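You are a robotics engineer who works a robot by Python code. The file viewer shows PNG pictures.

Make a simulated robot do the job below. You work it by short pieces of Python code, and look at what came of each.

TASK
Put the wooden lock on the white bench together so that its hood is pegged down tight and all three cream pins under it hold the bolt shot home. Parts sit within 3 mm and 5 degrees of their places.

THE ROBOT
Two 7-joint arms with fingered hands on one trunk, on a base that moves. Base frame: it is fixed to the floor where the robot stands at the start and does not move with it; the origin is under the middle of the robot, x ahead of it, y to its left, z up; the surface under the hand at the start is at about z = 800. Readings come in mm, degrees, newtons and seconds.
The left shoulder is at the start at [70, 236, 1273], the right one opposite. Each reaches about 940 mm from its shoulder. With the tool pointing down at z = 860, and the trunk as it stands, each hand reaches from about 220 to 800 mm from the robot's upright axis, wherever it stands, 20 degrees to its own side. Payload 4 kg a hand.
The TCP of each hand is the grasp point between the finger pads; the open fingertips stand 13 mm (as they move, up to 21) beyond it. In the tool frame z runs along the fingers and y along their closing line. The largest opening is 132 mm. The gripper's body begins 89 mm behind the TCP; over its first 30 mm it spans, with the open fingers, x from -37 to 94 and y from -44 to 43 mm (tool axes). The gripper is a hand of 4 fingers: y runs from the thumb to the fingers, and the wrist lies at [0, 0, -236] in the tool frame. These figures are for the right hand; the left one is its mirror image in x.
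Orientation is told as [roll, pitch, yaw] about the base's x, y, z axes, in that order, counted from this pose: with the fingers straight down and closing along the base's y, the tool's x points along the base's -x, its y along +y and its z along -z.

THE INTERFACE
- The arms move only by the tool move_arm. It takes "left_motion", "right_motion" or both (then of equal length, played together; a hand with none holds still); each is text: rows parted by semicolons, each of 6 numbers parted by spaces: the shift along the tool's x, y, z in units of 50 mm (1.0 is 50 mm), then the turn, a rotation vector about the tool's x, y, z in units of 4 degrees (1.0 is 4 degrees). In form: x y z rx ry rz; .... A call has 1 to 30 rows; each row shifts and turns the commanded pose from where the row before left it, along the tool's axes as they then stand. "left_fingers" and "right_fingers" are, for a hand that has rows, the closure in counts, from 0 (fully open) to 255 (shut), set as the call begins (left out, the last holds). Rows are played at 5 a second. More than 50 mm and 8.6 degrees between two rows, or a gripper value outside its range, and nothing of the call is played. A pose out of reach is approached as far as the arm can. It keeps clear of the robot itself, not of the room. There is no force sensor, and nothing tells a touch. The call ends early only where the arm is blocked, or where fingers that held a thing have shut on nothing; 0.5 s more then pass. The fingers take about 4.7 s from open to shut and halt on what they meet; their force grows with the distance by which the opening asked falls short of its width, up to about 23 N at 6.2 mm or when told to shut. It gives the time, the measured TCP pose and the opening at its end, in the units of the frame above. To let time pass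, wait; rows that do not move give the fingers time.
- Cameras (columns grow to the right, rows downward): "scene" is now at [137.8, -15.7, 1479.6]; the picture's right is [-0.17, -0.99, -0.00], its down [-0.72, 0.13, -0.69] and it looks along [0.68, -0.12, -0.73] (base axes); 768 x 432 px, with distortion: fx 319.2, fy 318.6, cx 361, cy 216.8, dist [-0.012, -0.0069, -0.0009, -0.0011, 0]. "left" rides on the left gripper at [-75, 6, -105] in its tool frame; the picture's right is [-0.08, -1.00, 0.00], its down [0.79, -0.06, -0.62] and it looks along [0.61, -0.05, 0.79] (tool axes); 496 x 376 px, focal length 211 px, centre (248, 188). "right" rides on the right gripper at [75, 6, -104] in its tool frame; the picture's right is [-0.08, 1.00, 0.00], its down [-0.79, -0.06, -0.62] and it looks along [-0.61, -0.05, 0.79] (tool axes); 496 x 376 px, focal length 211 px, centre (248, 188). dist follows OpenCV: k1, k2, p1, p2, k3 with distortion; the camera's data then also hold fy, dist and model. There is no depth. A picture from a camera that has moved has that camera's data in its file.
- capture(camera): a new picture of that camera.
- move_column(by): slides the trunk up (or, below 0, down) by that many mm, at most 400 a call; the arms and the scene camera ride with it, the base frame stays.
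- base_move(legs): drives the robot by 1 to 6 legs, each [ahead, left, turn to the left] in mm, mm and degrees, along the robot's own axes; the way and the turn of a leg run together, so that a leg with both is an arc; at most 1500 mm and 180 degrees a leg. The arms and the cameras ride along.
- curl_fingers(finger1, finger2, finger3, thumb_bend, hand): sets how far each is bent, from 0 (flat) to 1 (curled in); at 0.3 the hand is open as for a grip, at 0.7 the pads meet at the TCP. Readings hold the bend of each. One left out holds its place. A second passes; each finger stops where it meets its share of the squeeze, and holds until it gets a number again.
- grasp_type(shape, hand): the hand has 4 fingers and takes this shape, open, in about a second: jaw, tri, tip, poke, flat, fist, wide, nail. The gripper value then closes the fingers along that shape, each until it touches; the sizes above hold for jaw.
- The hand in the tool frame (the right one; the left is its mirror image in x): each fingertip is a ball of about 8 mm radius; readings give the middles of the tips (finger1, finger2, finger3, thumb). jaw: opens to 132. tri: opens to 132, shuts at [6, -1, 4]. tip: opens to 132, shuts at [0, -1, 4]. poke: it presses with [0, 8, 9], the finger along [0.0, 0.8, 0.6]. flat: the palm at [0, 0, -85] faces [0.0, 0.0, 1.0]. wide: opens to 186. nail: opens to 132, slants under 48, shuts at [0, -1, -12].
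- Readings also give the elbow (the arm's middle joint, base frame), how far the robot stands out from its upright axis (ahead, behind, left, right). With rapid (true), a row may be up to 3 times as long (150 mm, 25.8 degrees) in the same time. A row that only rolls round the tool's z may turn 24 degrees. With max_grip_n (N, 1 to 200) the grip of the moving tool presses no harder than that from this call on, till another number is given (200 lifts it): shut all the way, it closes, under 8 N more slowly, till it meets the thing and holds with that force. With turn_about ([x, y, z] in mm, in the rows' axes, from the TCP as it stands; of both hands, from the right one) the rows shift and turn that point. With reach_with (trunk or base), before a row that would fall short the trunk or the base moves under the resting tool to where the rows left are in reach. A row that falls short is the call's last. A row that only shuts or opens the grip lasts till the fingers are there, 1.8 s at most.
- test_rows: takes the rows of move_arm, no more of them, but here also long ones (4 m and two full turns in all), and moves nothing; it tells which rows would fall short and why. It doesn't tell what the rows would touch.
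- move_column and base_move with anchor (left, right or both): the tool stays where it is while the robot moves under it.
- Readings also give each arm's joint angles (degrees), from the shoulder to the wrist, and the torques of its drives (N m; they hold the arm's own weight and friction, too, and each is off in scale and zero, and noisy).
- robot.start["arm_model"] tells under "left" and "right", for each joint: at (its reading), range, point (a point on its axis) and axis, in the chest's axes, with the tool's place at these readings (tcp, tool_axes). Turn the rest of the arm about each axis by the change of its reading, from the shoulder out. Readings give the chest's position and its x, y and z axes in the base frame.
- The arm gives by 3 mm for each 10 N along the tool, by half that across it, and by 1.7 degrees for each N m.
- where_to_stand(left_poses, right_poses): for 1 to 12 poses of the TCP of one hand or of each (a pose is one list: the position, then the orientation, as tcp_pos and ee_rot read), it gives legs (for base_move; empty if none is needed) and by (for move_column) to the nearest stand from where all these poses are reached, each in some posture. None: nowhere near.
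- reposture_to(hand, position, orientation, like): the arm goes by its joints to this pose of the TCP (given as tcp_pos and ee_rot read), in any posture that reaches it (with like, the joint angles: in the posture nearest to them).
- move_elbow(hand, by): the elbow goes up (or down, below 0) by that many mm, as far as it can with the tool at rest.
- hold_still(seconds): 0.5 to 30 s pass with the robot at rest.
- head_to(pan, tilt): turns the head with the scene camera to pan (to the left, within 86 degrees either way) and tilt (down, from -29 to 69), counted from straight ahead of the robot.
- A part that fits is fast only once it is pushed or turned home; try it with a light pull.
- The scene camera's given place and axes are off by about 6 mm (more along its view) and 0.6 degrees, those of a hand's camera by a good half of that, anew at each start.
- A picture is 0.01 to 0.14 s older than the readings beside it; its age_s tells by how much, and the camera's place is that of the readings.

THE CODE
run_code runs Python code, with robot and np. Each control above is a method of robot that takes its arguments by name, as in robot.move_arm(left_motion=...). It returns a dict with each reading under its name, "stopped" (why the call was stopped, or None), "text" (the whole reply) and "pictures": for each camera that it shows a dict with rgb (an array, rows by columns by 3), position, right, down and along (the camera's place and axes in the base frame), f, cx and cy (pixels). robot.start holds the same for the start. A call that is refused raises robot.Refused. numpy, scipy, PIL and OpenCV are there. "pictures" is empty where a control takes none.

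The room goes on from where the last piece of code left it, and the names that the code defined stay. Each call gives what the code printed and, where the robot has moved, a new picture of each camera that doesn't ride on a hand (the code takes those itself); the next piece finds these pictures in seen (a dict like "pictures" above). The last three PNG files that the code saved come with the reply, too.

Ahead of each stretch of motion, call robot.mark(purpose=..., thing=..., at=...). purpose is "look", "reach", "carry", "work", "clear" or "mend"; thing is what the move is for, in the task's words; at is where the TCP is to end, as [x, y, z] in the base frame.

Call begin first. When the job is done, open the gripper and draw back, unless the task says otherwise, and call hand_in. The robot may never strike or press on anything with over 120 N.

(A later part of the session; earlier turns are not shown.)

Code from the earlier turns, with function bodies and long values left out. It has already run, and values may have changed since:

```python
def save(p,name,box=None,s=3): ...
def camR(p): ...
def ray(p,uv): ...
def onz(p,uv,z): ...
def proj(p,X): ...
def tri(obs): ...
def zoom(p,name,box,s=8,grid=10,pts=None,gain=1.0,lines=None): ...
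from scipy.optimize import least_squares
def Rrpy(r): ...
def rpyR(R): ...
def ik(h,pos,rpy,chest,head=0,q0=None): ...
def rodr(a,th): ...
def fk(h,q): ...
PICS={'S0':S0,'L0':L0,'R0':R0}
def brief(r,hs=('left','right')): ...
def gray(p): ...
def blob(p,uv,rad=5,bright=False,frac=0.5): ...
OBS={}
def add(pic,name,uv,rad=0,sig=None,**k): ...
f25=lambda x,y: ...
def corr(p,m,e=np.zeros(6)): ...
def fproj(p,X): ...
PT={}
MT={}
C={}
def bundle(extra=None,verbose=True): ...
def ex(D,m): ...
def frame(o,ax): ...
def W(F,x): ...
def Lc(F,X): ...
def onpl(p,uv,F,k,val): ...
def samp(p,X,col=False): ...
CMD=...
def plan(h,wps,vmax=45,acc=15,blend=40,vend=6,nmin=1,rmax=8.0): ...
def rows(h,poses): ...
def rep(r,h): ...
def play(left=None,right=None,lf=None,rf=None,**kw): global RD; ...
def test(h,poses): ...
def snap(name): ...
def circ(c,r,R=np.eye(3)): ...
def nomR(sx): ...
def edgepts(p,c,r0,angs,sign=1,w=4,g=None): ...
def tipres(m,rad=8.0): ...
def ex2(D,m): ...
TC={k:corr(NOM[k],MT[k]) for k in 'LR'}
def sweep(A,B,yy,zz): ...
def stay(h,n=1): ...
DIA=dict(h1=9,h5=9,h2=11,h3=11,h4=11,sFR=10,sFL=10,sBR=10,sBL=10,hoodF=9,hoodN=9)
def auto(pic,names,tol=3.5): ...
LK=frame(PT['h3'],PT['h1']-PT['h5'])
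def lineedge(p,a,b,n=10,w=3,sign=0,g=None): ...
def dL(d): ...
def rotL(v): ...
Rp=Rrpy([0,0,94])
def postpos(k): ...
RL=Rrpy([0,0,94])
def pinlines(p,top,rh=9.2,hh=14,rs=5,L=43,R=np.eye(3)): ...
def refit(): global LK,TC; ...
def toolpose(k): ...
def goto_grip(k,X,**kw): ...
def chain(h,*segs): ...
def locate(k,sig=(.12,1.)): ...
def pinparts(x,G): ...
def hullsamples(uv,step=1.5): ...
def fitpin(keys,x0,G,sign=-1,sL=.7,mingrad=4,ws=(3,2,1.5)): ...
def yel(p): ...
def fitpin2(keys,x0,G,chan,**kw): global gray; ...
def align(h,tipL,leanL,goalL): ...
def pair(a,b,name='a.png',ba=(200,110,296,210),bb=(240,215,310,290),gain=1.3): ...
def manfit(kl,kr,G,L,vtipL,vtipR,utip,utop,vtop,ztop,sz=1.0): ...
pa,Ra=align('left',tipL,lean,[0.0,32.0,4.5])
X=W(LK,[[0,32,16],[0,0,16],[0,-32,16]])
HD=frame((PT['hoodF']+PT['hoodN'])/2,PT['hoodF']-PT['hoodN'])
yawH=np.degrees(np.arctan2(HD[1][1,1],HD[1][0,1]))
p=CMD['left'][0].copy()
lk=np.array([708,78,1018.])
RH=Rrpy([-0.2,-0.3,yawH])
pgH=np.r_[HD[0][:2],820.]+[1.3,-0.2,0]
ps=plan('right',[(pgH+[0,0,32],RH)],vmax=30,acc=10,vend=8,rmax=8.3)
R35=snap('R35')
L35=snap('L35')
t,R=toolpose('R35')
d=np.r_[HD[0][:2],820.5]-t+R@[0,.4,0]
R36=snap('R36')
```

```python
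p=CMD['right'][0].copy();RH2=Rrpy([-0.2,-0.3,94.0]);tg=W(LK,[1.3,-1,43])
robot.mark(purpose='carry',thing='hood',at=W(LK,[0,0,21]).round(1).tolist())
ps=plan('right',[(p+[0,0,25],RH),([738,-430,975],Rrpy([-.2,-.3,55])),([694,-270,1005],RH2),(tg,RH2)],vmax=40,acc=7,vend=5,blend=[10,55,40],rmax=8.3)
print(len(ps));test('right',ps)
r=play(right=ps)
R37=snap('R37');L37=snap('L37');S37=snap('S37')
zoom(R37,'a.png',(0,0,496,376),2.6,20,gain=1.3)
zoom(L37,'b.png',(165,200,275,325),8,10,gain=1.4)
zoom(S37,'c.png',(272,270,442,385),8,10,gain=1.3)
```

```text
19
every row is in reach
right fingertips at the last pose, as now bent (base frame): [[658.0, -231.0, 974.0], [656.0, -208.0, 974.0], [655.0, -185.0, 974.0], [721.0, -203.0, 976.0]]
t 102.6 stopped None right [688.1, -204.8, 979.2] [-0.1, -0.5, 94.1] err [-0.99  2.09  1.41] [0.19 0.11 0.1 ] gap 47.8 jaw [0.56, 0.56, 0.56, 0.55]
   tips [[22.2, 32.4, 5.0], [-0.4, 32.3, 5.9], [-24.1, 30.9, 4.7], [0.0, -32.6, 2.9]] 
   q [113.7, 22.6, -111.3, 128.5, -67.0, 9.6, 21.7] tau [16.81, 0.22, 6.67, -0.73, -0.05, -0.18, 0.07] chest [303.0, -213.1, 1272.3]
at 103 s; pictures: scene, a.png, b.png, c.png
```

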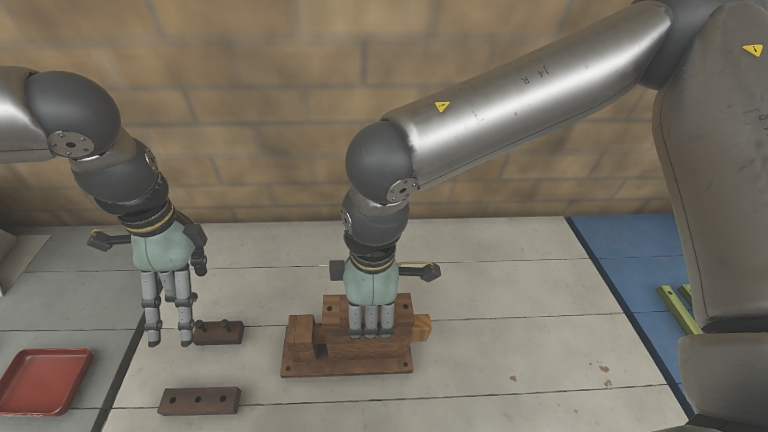

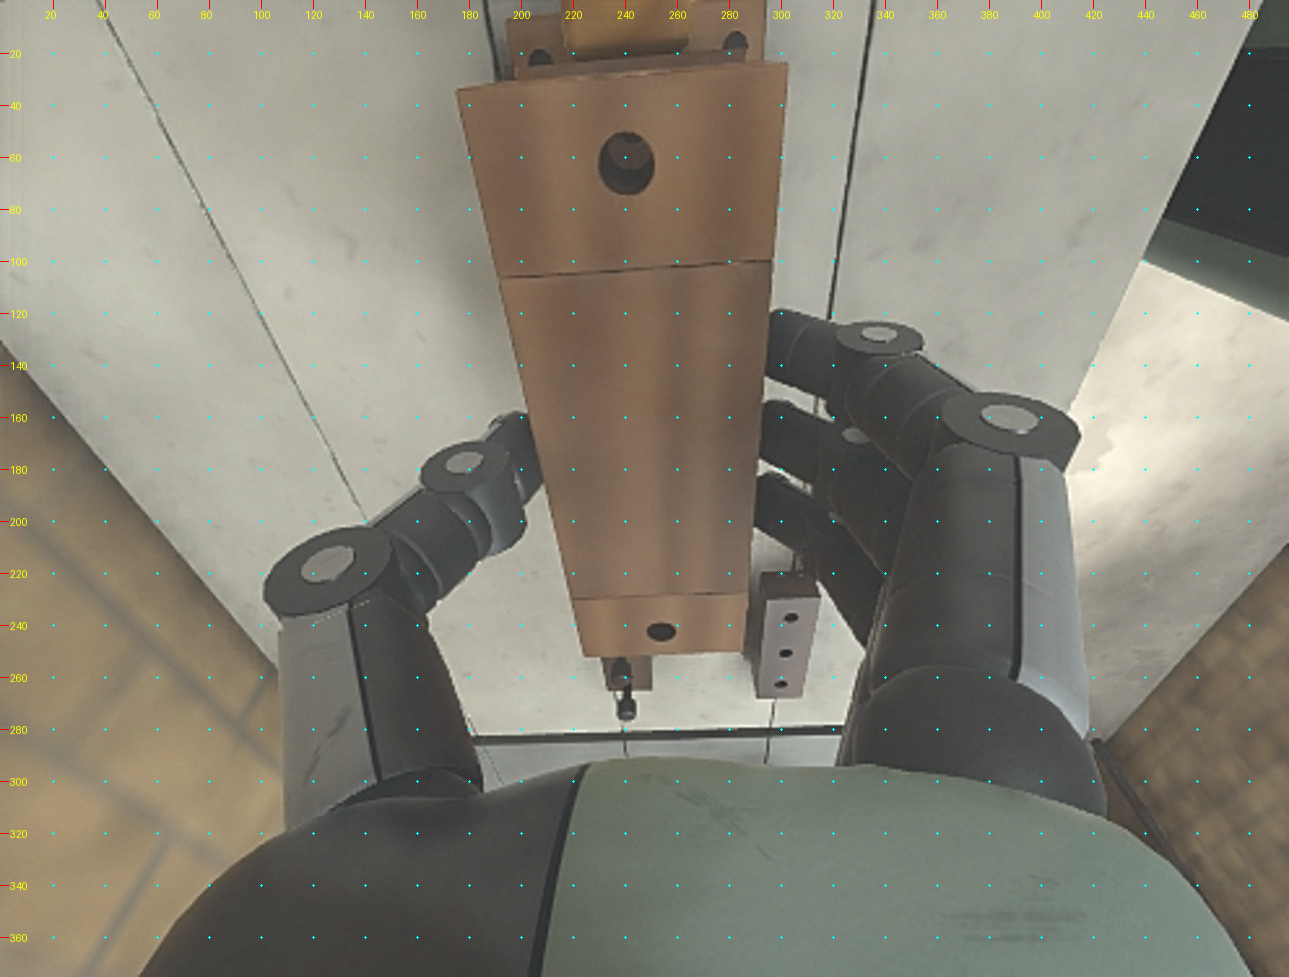

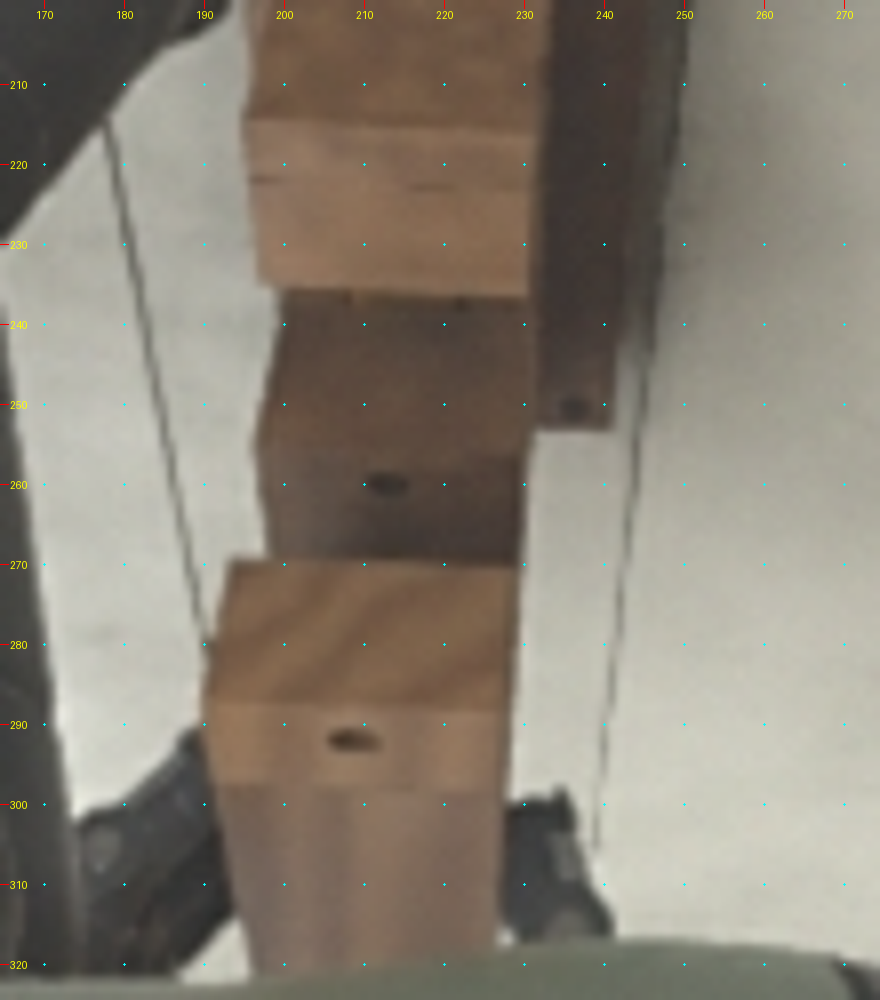

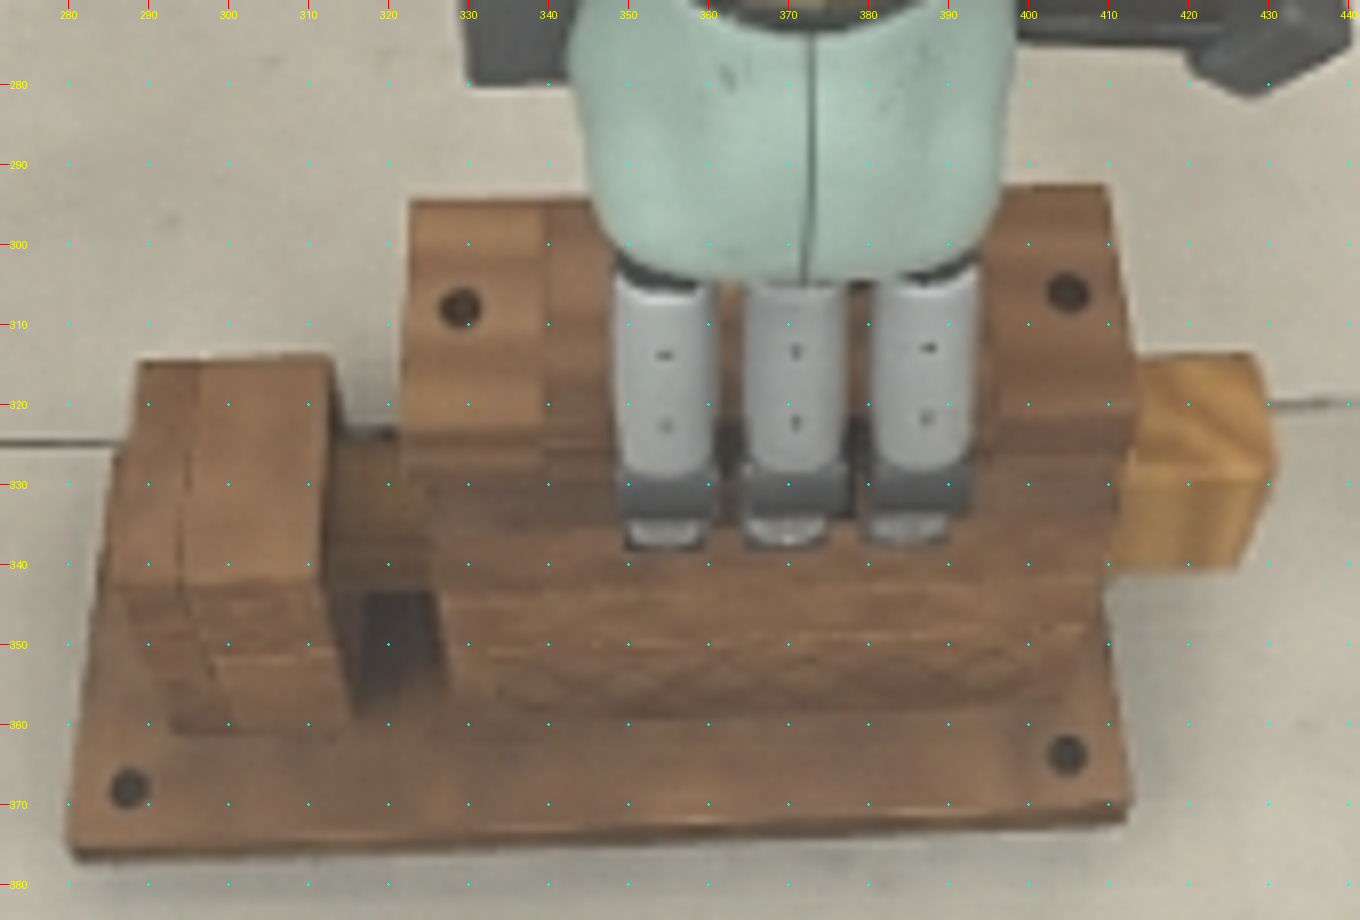

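```python
for i in(1,2,3): PT['r%d'%i]=np.r_[PT['pin%d'%i][:2],828];DIA['r%d'%i]=11.5
RS=['r1','r2','r3']
auto('S35',RS);auto('L35',['r2','r3']);auto('S37',RS+['sFL','sFR']);auto('L37',['r2','r3','sBL','h1']);auto('R37',RS)
add('S37','k1',(329,308),4);add('S37','k5',(405,306),4);add('L37','k1',(208.7,292),0,.3);add('R37','k1',(253.8,242.4),8);add('R37','k5',(240.4,62.4),0,.3)
add('R37','sFR',(282.5,16.6),0,.7);add('R37','sBR',(207.2,23.4),0,.7)
def local(keys,new,extra=None):
    X0=np.array([tri([(C[a],OBS[a,n][0]) for a in keys if (a,n) in OBS])[0] for n in new])
    def f(x):
        D=dict(PT);D.update(zip(new,x[6*len(keys):].reshape(-1,3)));o=[]
        for j,a in enumerate(keys):
            e=x[6*j:6*j+6];ns=[n for (b,n) in OBS if b==a and n in D]
            o+=[e/np.repeat([.12,1.],3),((fproj(corr(PICS[a],MT[a[0]],e),np.array([D[n] for n in ns]))-np.array([OBS[a,n][0] for n in ns]))/np.array([OBS[a,n][1] for n in ns])[:,None]).ravel()]
        if extra:o.append(extra(D))
        return np.concatenate(o)
    s=least_squares(f,np.r_[np.zeros(6*len(keys)),X0.ravel()],loss='soft_l1',f_scale=2,x_scale='jac');sd=np.sqrt(np.diag(np.linalg.inv(s.jac.T@s.jac)))
    for j,a in enumerate(keys): C[a]=corr(PICS[a],MT[a[0]],s.x[6*j:6*j+6]);print(a,s.x[6*j:6*j+6])
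    X=s.x[6*len(keys):].reshape(-1,3);print('max res',np.abs(s.fun).max().round(2))
    for n,x,q in zip(new,X,sd[6*len(keys):].reshape(-1,3)):print(n,Lc(LK,x),q)
    return X
K=local(['S37','L37','R37'],['k1','k5']+RS,lambda D:[(np.linalg.norm(D['k1']-D['k5'])-126.25)/.1,(D['r1'][2]-D['r3'][2])/.1,(D['r2'][2]-D['r3'][2])/.1])
for n,x in zip(RS,K[2:]):PT[n]=x
t,R=toolpose('R37');print(Lc(LK,t),rpyR(R),(K[:2]-t)@R)
zoom(R37,'a.png',(170,0,310,110),9,10,gain=1.7,lines=[fproj(C['R37'],circ(PT[n],DIA[n]/2)) for n in('sFR','sBR','h5')]+[fproj(C['R37'],W(LK,[[-26,0,0],[-26,-75,0],[26,-75,0],[26,0,0]]))])
```

```text
S37 [-0.03 -0.01  0.   -0.05  0.1   0.21]
L37 [ 0.02  0.02 -0.   -0.17  0.31  0.15]
R37 [ 0.1  -0.03  0.02  0.29  1.23  2.65]
max res 2.65
k1 [ 0.65 64.97 51.2 ] [0.29 0.31 0.44]
k5 [  0.03 -61.28  51.45] [0.37 0.31 1.06]
r1 [ -90.33  355.49 -107.06] [0.45 0.56 0.65]
r2 [ -90.19  310.35 -107.06] [0.37 0.41 0.65]
r3 [ -90.17  265.46 -107.06] [0.34 0.38 0.64]
[-0.59  1.48 44.03] [-0.03 -0.54 94.17] [[-63.56  -1.41  -6.57]
 [ 62.69  -0.46  -8.02]]
at 103 s; pictures: a.png
```

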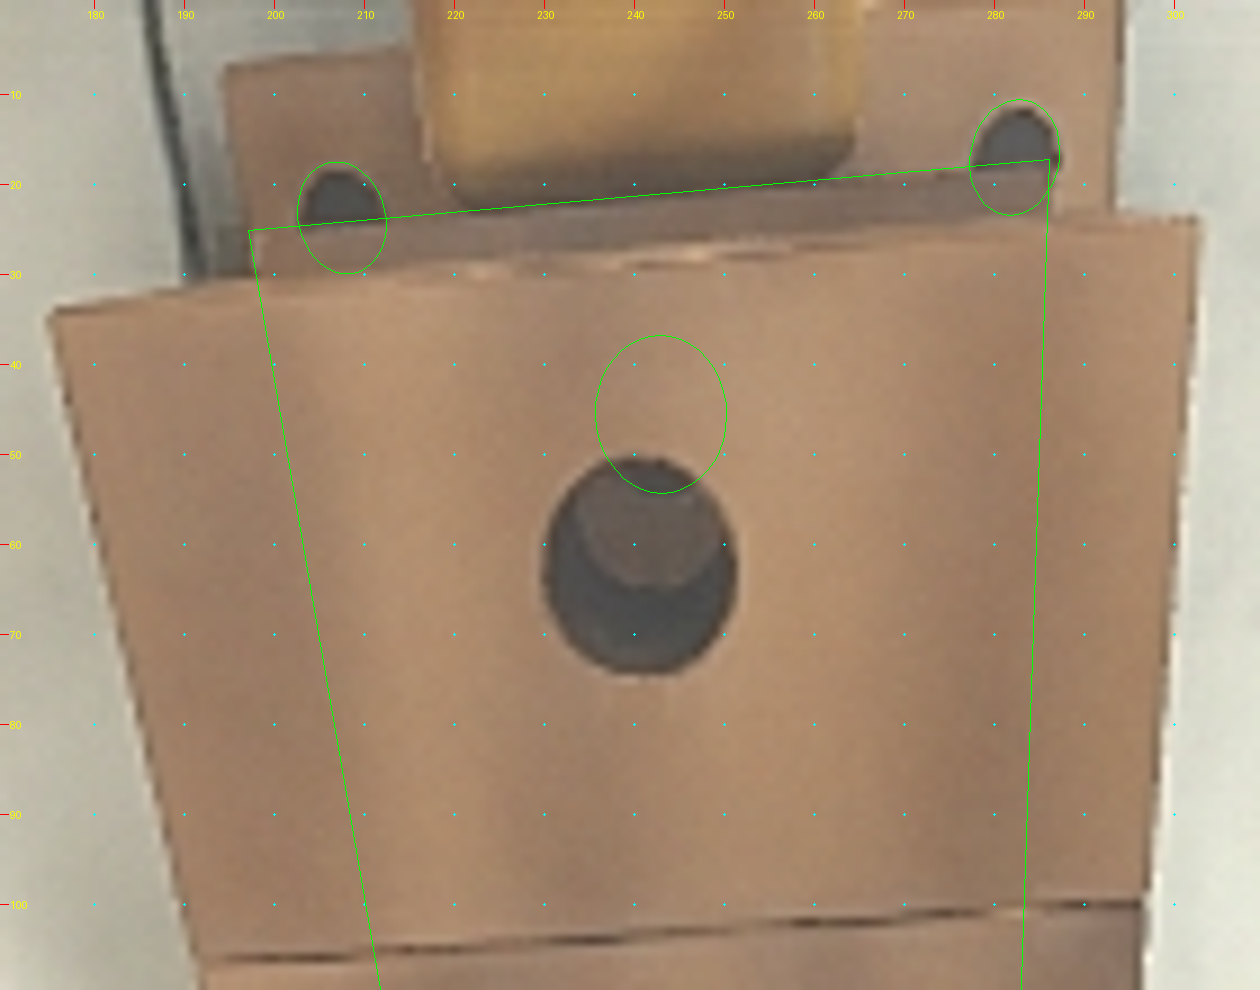

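```python
p=CMD['right'][0].copy();RH3=rotL([0,0,.25])@RH2
r=play(right=[(p+dL([-.4,-1.9,-z_]),RH3) for z_ in(2,6,11,16,20,22)])
R38=snap('R38');L38=snap('L38');S38=snap('S38')
auto('S38',RS+['sFL','sFR']);auto('L38',['r2','r3','sBL']);auto('R38',RS)
for k in('S38','L38','R38'):locate(k)
X=W(LK,[[0,63.1,29.3],[0,-63.1,29.3]])
print(fproj(C['S38'],X),fproj(C['L38'],X))
zoom(R38,'a.png',(170,0,310,110),9,10,gain=1.9)
zoom(L38,'b.png',(180,230,250,300),12,10,gain=1.4)
```

```text
t 104.1 stopped None right [687.3, -207.9, 958.5] [-0.1, -0.5, 94.1] err [-1.52  0.91  2.71] [ 0.19  0.11 -0.15] gap 47.8 jaw [0.56, 0.56, 0.56, 0.55]
   tips [[22.2, 32.4, 5.0], [-0.4, 32.3, 5.9], [-24.1, 30.9, 4.7], [0.0, -32.6, 2.9]] 
   q [111.1, 22.3, -113.0, 128.0, -66.2, 6.2, 21.1] tau [16.45, -0.33, 6.61, -0.75, 0.03, -0.18, 0.08] chest [303.0, -213.1, 1272.3]
S38 [-0.02 -0.01 -0.    0.01 -0.08  0.08] ['r1', 'r2', 'r3', 'sFL', 'sFR'] max res 0.06
L38 [ 0.03  0.02 -0.01 -0.12  0.26  0.03] ['r2', 'r3', 'sBL'] max res 0.05
R38 [ 0.   -0.06  0.03  0.45 -0.06 -0.09] ['r1', 'r2', 'r3'] max res 0.07
[[330.96 314.6 ]
 [404.52 312.28]] [[210.53 277.7 ]
 [212.93 313.09]]
at 104 s; pictures: scene, a.png, b.png
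```

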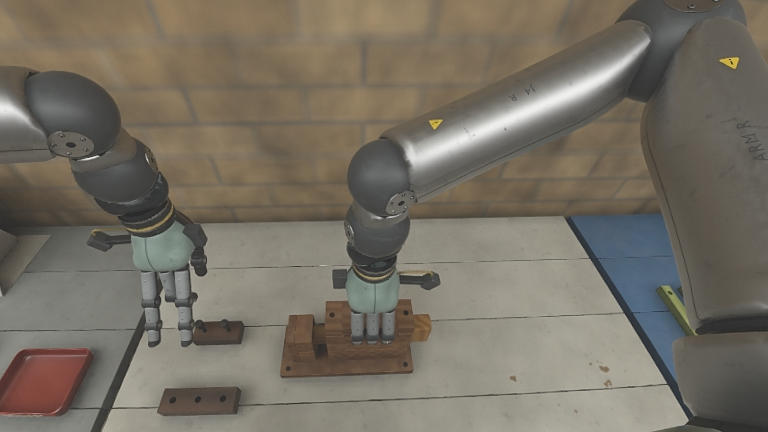

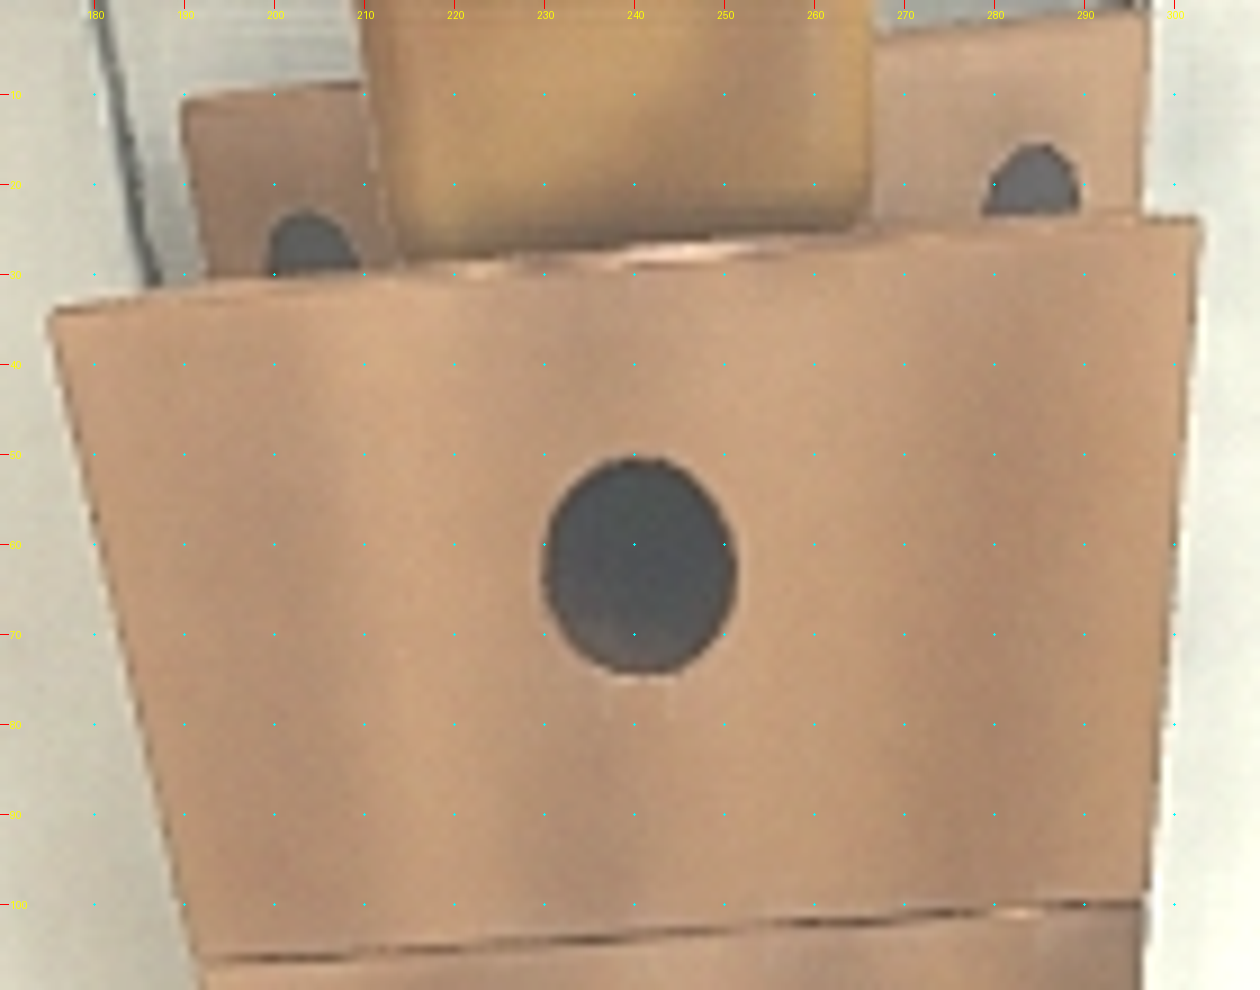

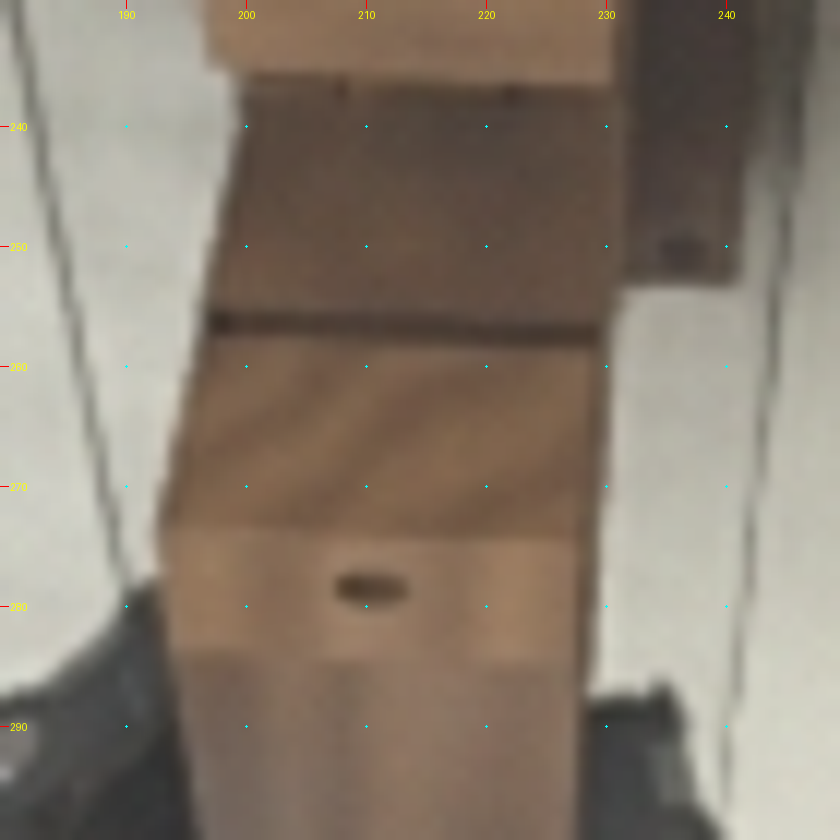

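```python
add('S38','m1',(331,314.4),4);add('S38','m5',(404.5,312.2),4);add('L38','m1',(210.4,278.6),0,.25);add('R38','m1',(253.8,242.4),8);add('R38','m5',(240.5,62.4),0,.3)
add('R38','sFR',(284.0,22.3),0,.4);add('R38','sBR',(204.4,29.8),0,.4)
K=local(['S38','L38','R38'],['m1','m5'],lambda D:[(np.linalg.norm(D['m1']-D['m5'])-126.25)/.1])
t,R=toolpose('R38');print(Lc(LK,t),rpyR(R),(K[:2]-t)@R)
```

```text
S38 [-0.01  0.   -0.02  0.26 -0.1   0.03]
L38 [ 0.04  0.02 -0.01 -0.05  0.3  -0.15]
R38 [-0.03 -0.07  0.05  0.1  -0.1  -0.88]
max res 1.01
m1 [-0.09 61.6  30.18] [0.26 0.27 0.37]
m5 [ -0.64 -64.68  30.01] [0.32 0.27 1.04]
[-1.29 -2.1  23.36] [-0.01 -0.4  94.17] [[-63.74  -1.37  -6.38]
 [ 62.53  -0.48  -7.08]]
at 104 s; pictures: none, as the robot has not moved
```

```python
def hoodpose(i,z,Rk=True):
    s,l,r_=['%s%d'%(c,i) for c in 'SLR'];snap(s);snap(l);snap(r_)
    auto(s,RS+['sFL','sFR']);auto(l,['r2','r3','sBL']);auto(r_,RS)
    for k in(s,l,r_):locate(k)
    X=W(LK,[[0,63.1,z],[0,-63.1,z]]);a,b='a%d'%i,'b%d_'%i
    for n,x in zip((a,b),X):
        u=blob(PICS[s],fproj(C[s],x)[0],5)[0];add(s,n,u,4)
    add(l,a,blob(PICS[l],fproj(C[l],X[0])[0],4)[0],0,.25)
    if Rk:
        add(r_,a,blob(PICS[r_],(253.8,242.4),8)[0],8);add(r_,b,blob(PICS[r_],(240.5,62.4),16)[0],16);print(OBS[r_,a][0],OBS[r_,b][0],OBS[l,a][0])
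    return local([s,l,r_],[a,b],lambda D:[(np.linalg.norm(D[a]-D[b])-126.25)/.1,(D[a][2]-D[b][2])/1.])
p=CMD['right'][0].copy();RH4=rotL([0,0,.25])@RH3
r=play(right=[(p+dL([.3,1.5,-z_]),RH4) for z_ in(1,2.3)])
K=hoodpose(39,27.8)
```

```text
t 104.8 stopped None right [688.6, -206.3, 954.4] [0.0, -0.4, 94.6] err [-0.42  0.99  0.91] [0.08 0.21 0.1 ] gap 47.8 jaw [0.56, 0.56, 0.56, 0.55]
   tips [[22.2, 32.4, 5.0], [-0.4, 32.3, 5.9], [-24.1, 30.9, 4.7], [0.0, -32.6, 2.9]] 
   q [110.7, 21.9, -113.2, 127.5, -66.1, 6.0, 20.4] tau [15.8, 0.33, 6.12, -0.18, -0.02, -0.19, 0.04] chest [303.0, -213.0, 1272.4]
S39 [-0.02 -0.01 -0.    0.06 -0.11  0.09] ['r1', 'r2', 'r3', 'sFL', 'sFR'] max res 0.06
L39 [ 0.03  0.02 -0.01 -0.14  0.27  0.12] ['r2', 'r3', 'sBL'] max res 0.04
R39 [ 0.02  0.01 -0.01 -0.04  0.22 -0.02] ['r1', 'r2', 'r3'] max res 0.06
[254.06 242.74] [240.73  62.56] [210.94 275.93]
S39 [-0.02 -0.01 -0.01  0.16 -0.13  0.07]
L39 [0.03 0.02 0.02 0.   0.28 0.02]
R39 [ 0.01  0.03 -0.01  0.36  0.54  0.73]
max res 0.73
a39 [ 0.61 63.76 26.96] [0.28 0.32 0.39]
b39_ [  1.13 -62.5   27.11] [0.39 0.33 0.83]
at 105 s; pictures: scene
```

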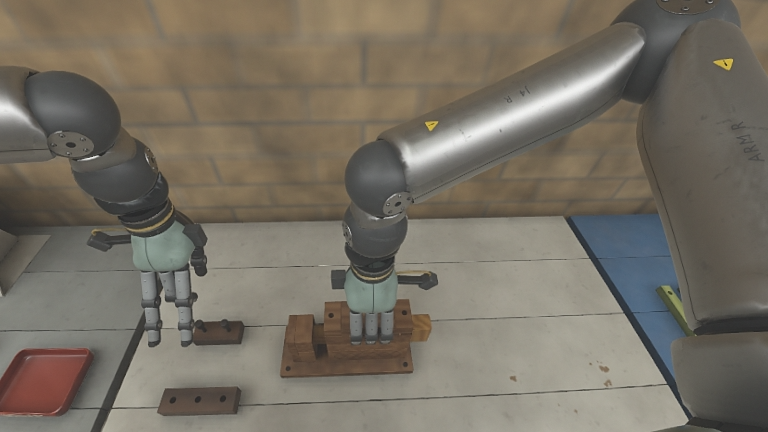

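```python
p=CMD['right'][0].copy();RH5=rotL([0,0,-.12])@RH4
r=play(right=[(p+dL([-.8,-.55,-.2]),RH5)]*2)
K=hoodpose(40,26.6)
zoom(PICS['R40'],'a.png',(170,0,310,110),9,10,gain=1.9,lines=[fproj(C['R40'],circ(PT[n],4.5)) for n in('sFR','sBR','h5')])
zoom(PICS['L40'],'b.png',(180,230,250,300),12,10,gain=1.4)
```

```text
t 105.3 stopped None right [688.0, -207.2, 955.1] [0.1, -0.4, 94.6] err [-0.26  0.7   1.81] [0.08 0.31 0.22] gap 47.8 jaw [0.56, 0.56, 0.56, 0.55]
   tips [[22.2, 32.4, 5.0], [-0.4, 32.3, 5.9], [-24.1, 30.9, 4.7], [0.0, -32.6, 2.9]] 
   q [110.7, 21.9, -113.1, 127.7, -66.2, 6.0, 20.5] tau [16.6, -0.06, 6.75, -0.03, -0.06, -0.16, 0.13] chest [303.0, -213.0, 1272.3]
S40 [-0.02 -0.01  0.    0.04 -0.09  0.08] ['r1', 'r2', 'r3', 'sFL', 'sFR'] max res 0.05
L40 [ 0.03  0.01 -0.   -0.1   0.35 -0.14] ['r2', 'r3', 'sBL'] max res 0.04
R40 [-0.01  0.01  0.01 -0.12 -0.06  0.1 ] ['r1', 'r2', 'r3'] max res 0.04
[254.05 242.72] [240.53  62.66] [210.55 276.08]
S40 [-0.03 -0.   -0.02  0.27  0.04 -0.01]
L40 [ 0.03  0.02  0.03  0.03  0.35 -0.18]
R40 [-0.05 -0.    0.05 -0.15  0.55  0.68]
max res 0.68
a40 [ 0.07 63.45 27.09] [0.28 0.33 0.39]
b40_ [  0.65 -62.8   27.25] [0.39 0.33 0.83]
at 105 s; pictures: scene, a.png, b.png
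```

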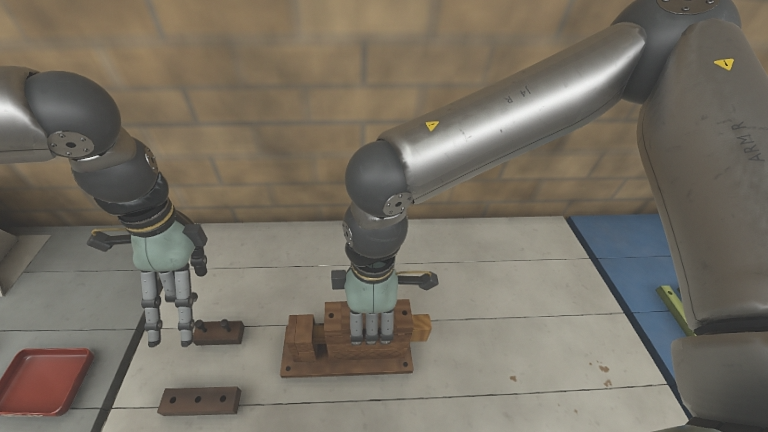

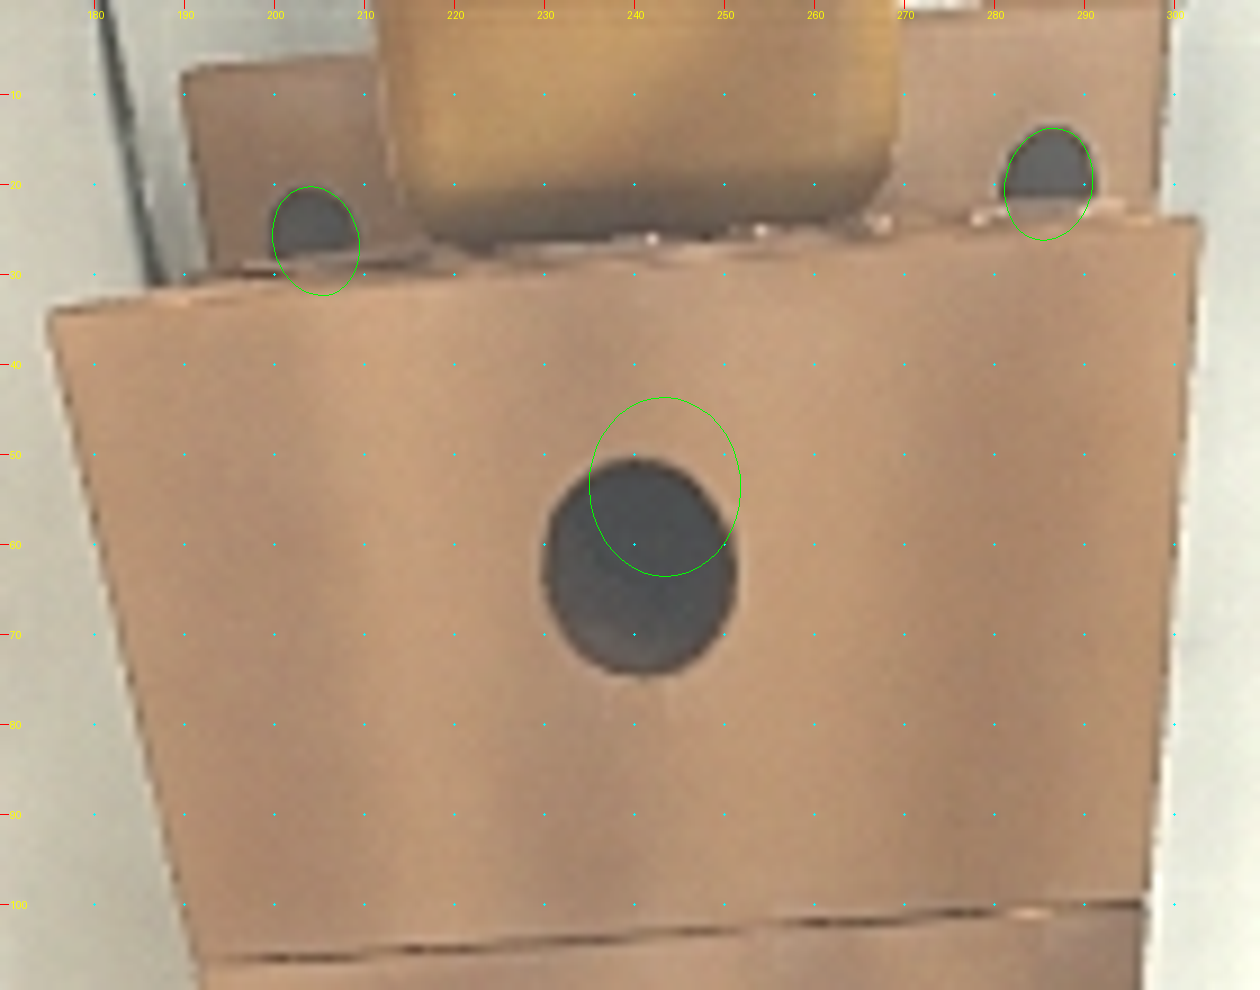

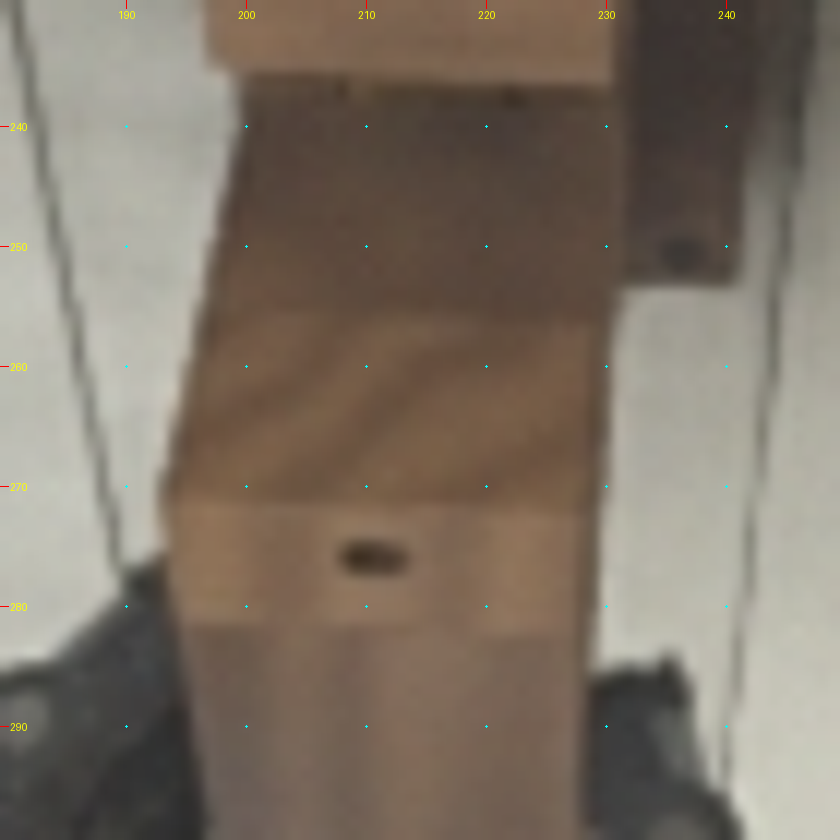

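```python
pk=W(LK,[25,-232,112]);Rk=rotL([6,0,0])@Rp
robot.mark(purpose='clear',thing='hood',at=pk.round(1).tolist())
r=play(right=stay('right'),rf=125)
p=CMD['right'][0].copy()
ps=plan('right',[(p+[0,0,55],RH5),(pk,Rk)],vmax=45,acc=8,vend=8,blend=[25]);test('right',ps)
r=play(right=ps)
hov=PT['peg2']+[4.0,-.7,28]
robot.mark(purpose='reach',thing='peg',at=(PT['peg2']+[0,0,-1.5]).round(1).tolist())
L41=snap('L41')
r=play(left=plan('left',[(hov,RL)],vmax=35,acc=10,vend=6),lf=198)
L42=snap('L42');R42=snap('R42');S42=snap('S42')
zoom(L42,'a.png',(185,60,315,235),7,10,gain=2,lines=sum([pinlines(C['L42'],PT[k],7.5,12,4,PT[k][2]-828) for k in('peg1','peg2',)],[]))
zoom(L42,'b.png',(185,60,315,235),7,10,gain=2)
zoom(R42,'c.png',(225,130,325,290),7,10,gain=1.4)
print(fproj(C['L42'],np.array([PT['peg1'],PT['peg2']])))
```

```text
t 106.7 stopped None right [687.6, -206.7, 953.7] [0.1, -0.4, 94.6] err [-0.66  1.2   0.41] [0.08 0.31 0.22] gap 66.0 jaw [0.5, 0.5, 0.5, 0.5]
   tips [[23.0, 40.2, 5.0], [0.2, 40.9, 5.0], [-23.0, 40.9, 5.2], [0.3, -43.3, 3.0]] 
   q [110.6, 22.0, -113.2, 127.7, -66.1, 5.9, 20.5] tau [16.03, -0.42, 6.65, 0.06, -0.01, -0.12, 0.09] chest [302.9, -213.1, 1272.3]
every row is in reach
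right fingertips at the last pose, as now bent (base frame): [[690.0, -460.0, 1041.0], [688.0, -437.0, 1043.0], [686.0, -414.0, 1046.0], [772.0, -431.0, 1045.0]]
t 109.9 stopped None right [729.2, -434.2, 1048.7] [0.0, -5.9, 94.1] err [0.29 1.46 1.91] [-0.1  -0.01  0.1 ] gap 66.4 jaw [0.5, 0.5, 0.5, 0.5]
   tips [[23.0, 40.2, 5.0], [0.2, 40.9, 5.0], [-23.0, 40.9, 5.2], [0.3, -43.3, 3.0]] 
   q [135.8, 70.6, -123.0, 135.7, -81.7, 19.5, -19.0] tau [9.87, -8.69, 6.65, -1.24, 0.24, -0.06, 0.19] chest [302.3, -213.9, 1272.5]
t 112.0 stopped None left [707.8, 81.8, 889.3] [0.3, 0.1, 94.0] err [-3.48  0.97 -0.18] [-0.12  0.29 -0.  ] gap 29.5 tip [0.03, 0.61, 0.02, 0.61]
   tips [[-23.2, 99.5, -9.8], [-0.2, 22.6, 4.8], [22.7, 100.7, -10.9], [-0.4, -24.4, 4.3]] 
   q [107.3, 37.8, -126.7, 115.1, -60.9, 1.9, -24.6] tau [24.8, -1.96, 4.99, -0.62, -0.04, 0.1, -0.05] chest [302.7, -214.4, 1271.1]
[[250.86  84.37]
 [244.84 158.19]]
at 112 s; pictures: scene, a.png, b.png, c.png
```

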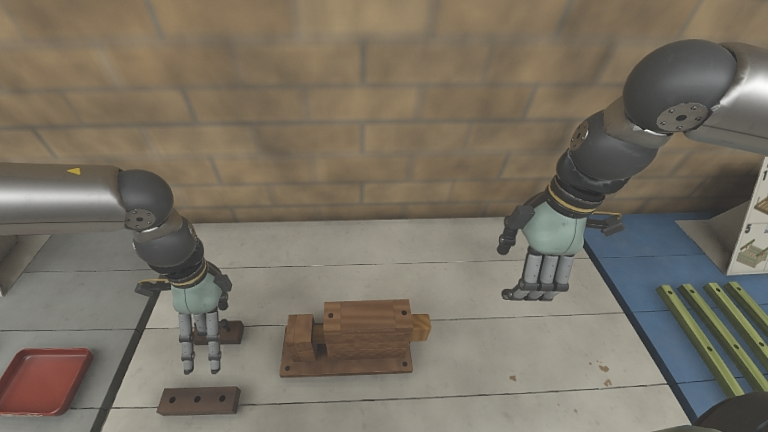

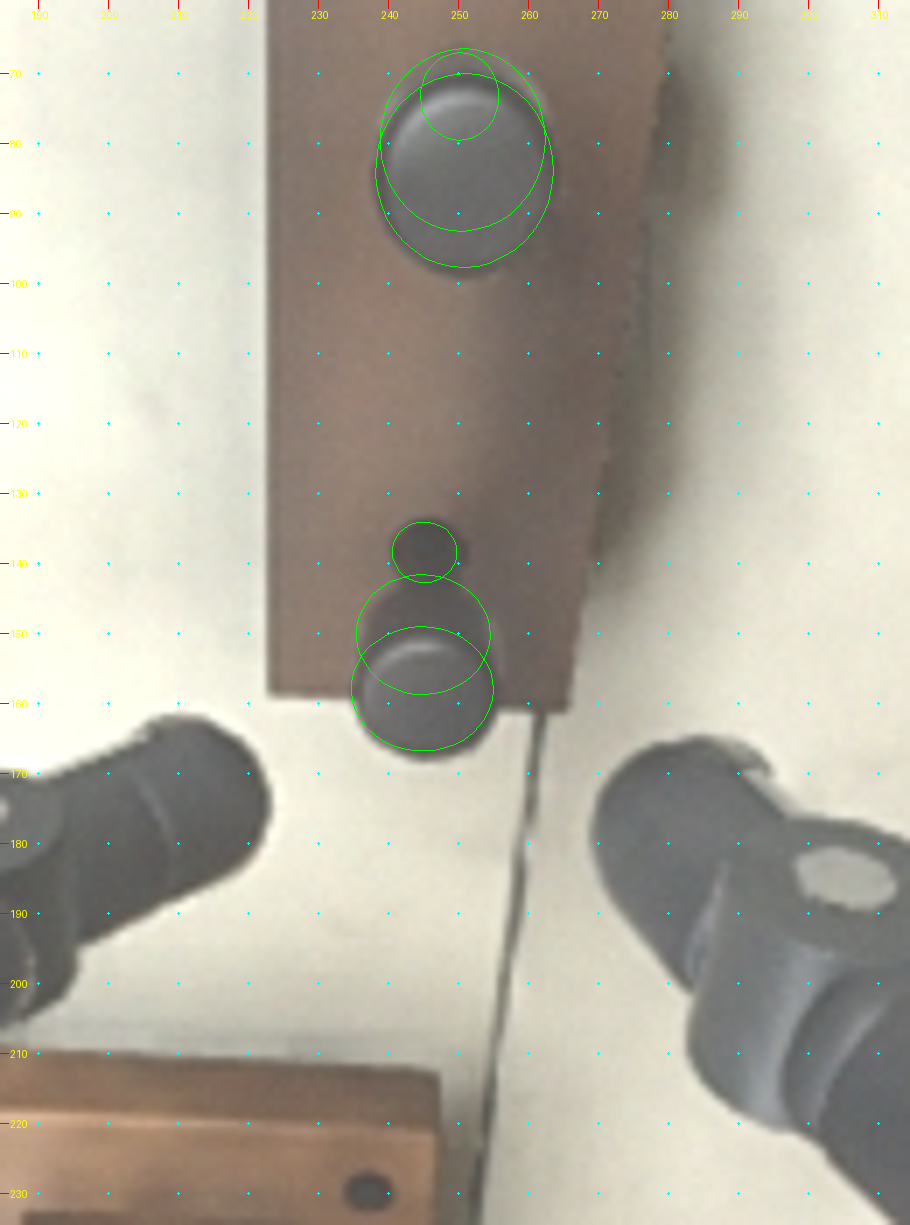

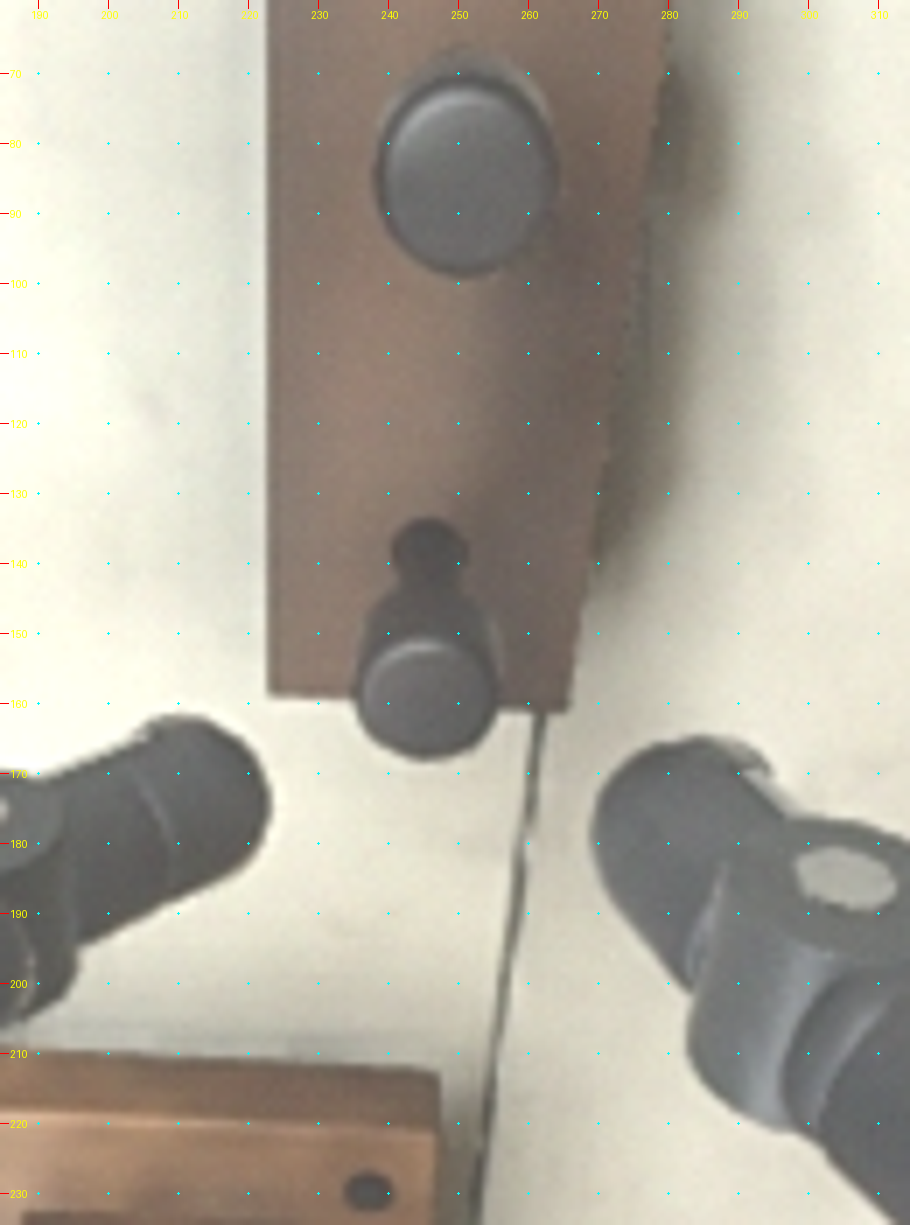

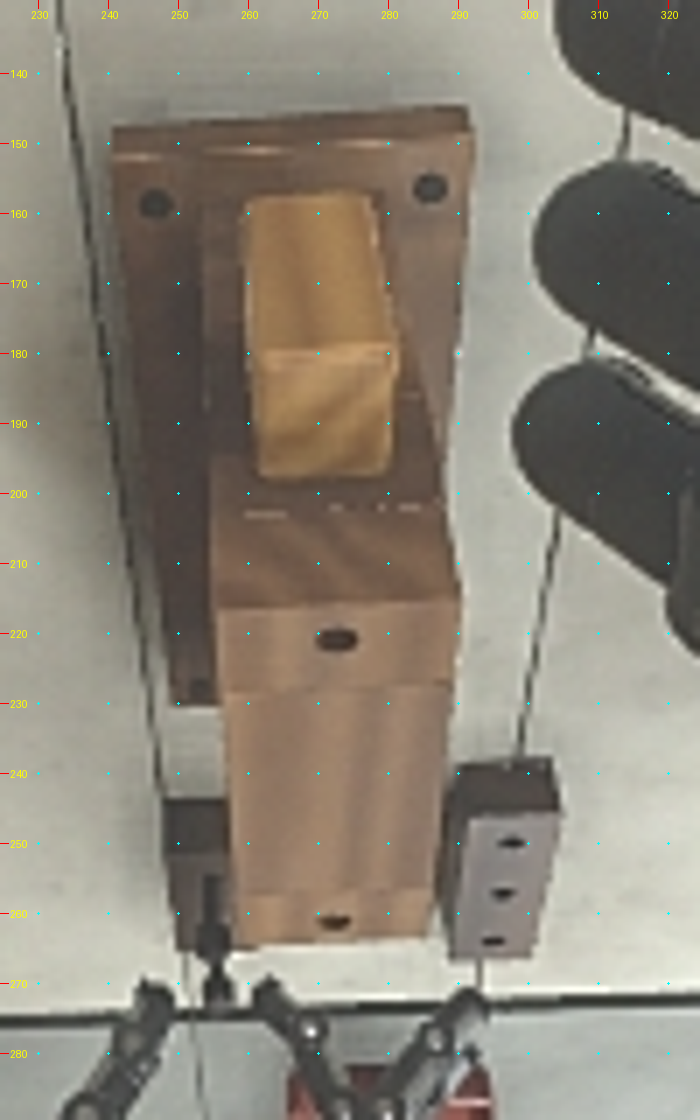

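```python
auto('S42',RS+['sFL','sFR']);auto('L41',['r2','r3','sBL']);auto('R42',RS+['sFR','sBR'])
for k in('S42','L41','R42'):locate(k)
PT['K1'],PT['K5']=W(LK,[[0,63.3,26.5],[0.4,-63,26.5]]);DIA['K1']=DIA['K5']=9.2
auto('S42',['K1','K5']);auto('L41',['K1','K5']);auto('R42',['K1','K5'])
K=local(['S42','L41','R42'],['K1','K5'],lambda D:[(np.linalg.norm(D['K1']-D['K5'])-126.25)/.1]);PT['K1'],PT['K5']=K
add('L42','peg1',(251.2,85.3),0,.25);add('L42','peg2',(245.4,159.4),0,.2);auto('L42',['sBL']);locate('L42')
GP=np.array([0,-0.2,-1.0])
r=goto_grip('L42',PT['peg2']+[-.3,.4,0])
L43=snap('L43')
zoom(L43,'a.png',(185,110,315,235),9,10,gain=2,lines=pinlines(TC['L'],GP,7.6,11,4,33.5,np.diag([1,-1,-1.])))
```

```text
S42 [-0.01 -0.01  0.    0.13 -0.14  0.01] ['r1', 'r2', 'r3', 'sFL', 'sFR'] max res 0.1
L41 [-0.02  0.05  0.05 -0.9   0.05 -0.22] ['r2', 'r3', 'sBL'] max res 0.05
R42 [ 0.1   0.02 -0.01 -0.24  0.48 -0.14] ['r1', 'r2', 'r3', 'sFR', 'sBR'] max res 0.12
S42 [-0.02 -0.01 -0.01  0.13  0.09  0.05]
L41 [-0.01  0.06  0.06 -0.8   0.09 -0.37]
R42 [ 0.08  0.   -0.02 -0.43  0.57 -0.16]
max res 0.8
K1 [-0.61 63.18 27.14] [0.28 0.33 0.37]
K5 [  0.2  -63.08  27.01] [0.3  0.33 0.42]
L42 [ 0.07 -0.02  0.01 -0.3  -0.88  0.11] ['peg1', 'peg2', 'sBL'] max res 0.3
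move [ -0.33   0.19 -28.14]
t 113.2 stopped None left [708.0, 81.2, 860.5] [0.3, 0.0, 94.0] err [-2.95  0.18 -0.84] [-0.02  0.3  -0.  ] gap 29.5 tip [0.03, 0.61, 0.02, 0.61]
   tips [[-23.2, 99.5, -9.8], [-0.2, 22.6, 4.8], [22.7, 100.7, -10.9], [-0.4, -24.4, 4.3]] 
   q [101.7, 37.9, -124.9, 112.5, -60.9, -1.5, -26.6] tau [23.86, -2.21, 4.8, -0.51, 0.07, -0.05, -0.05] chest [302.1, -213.5, 1273.7]
at 113 s; pictures: scene, a.png
```

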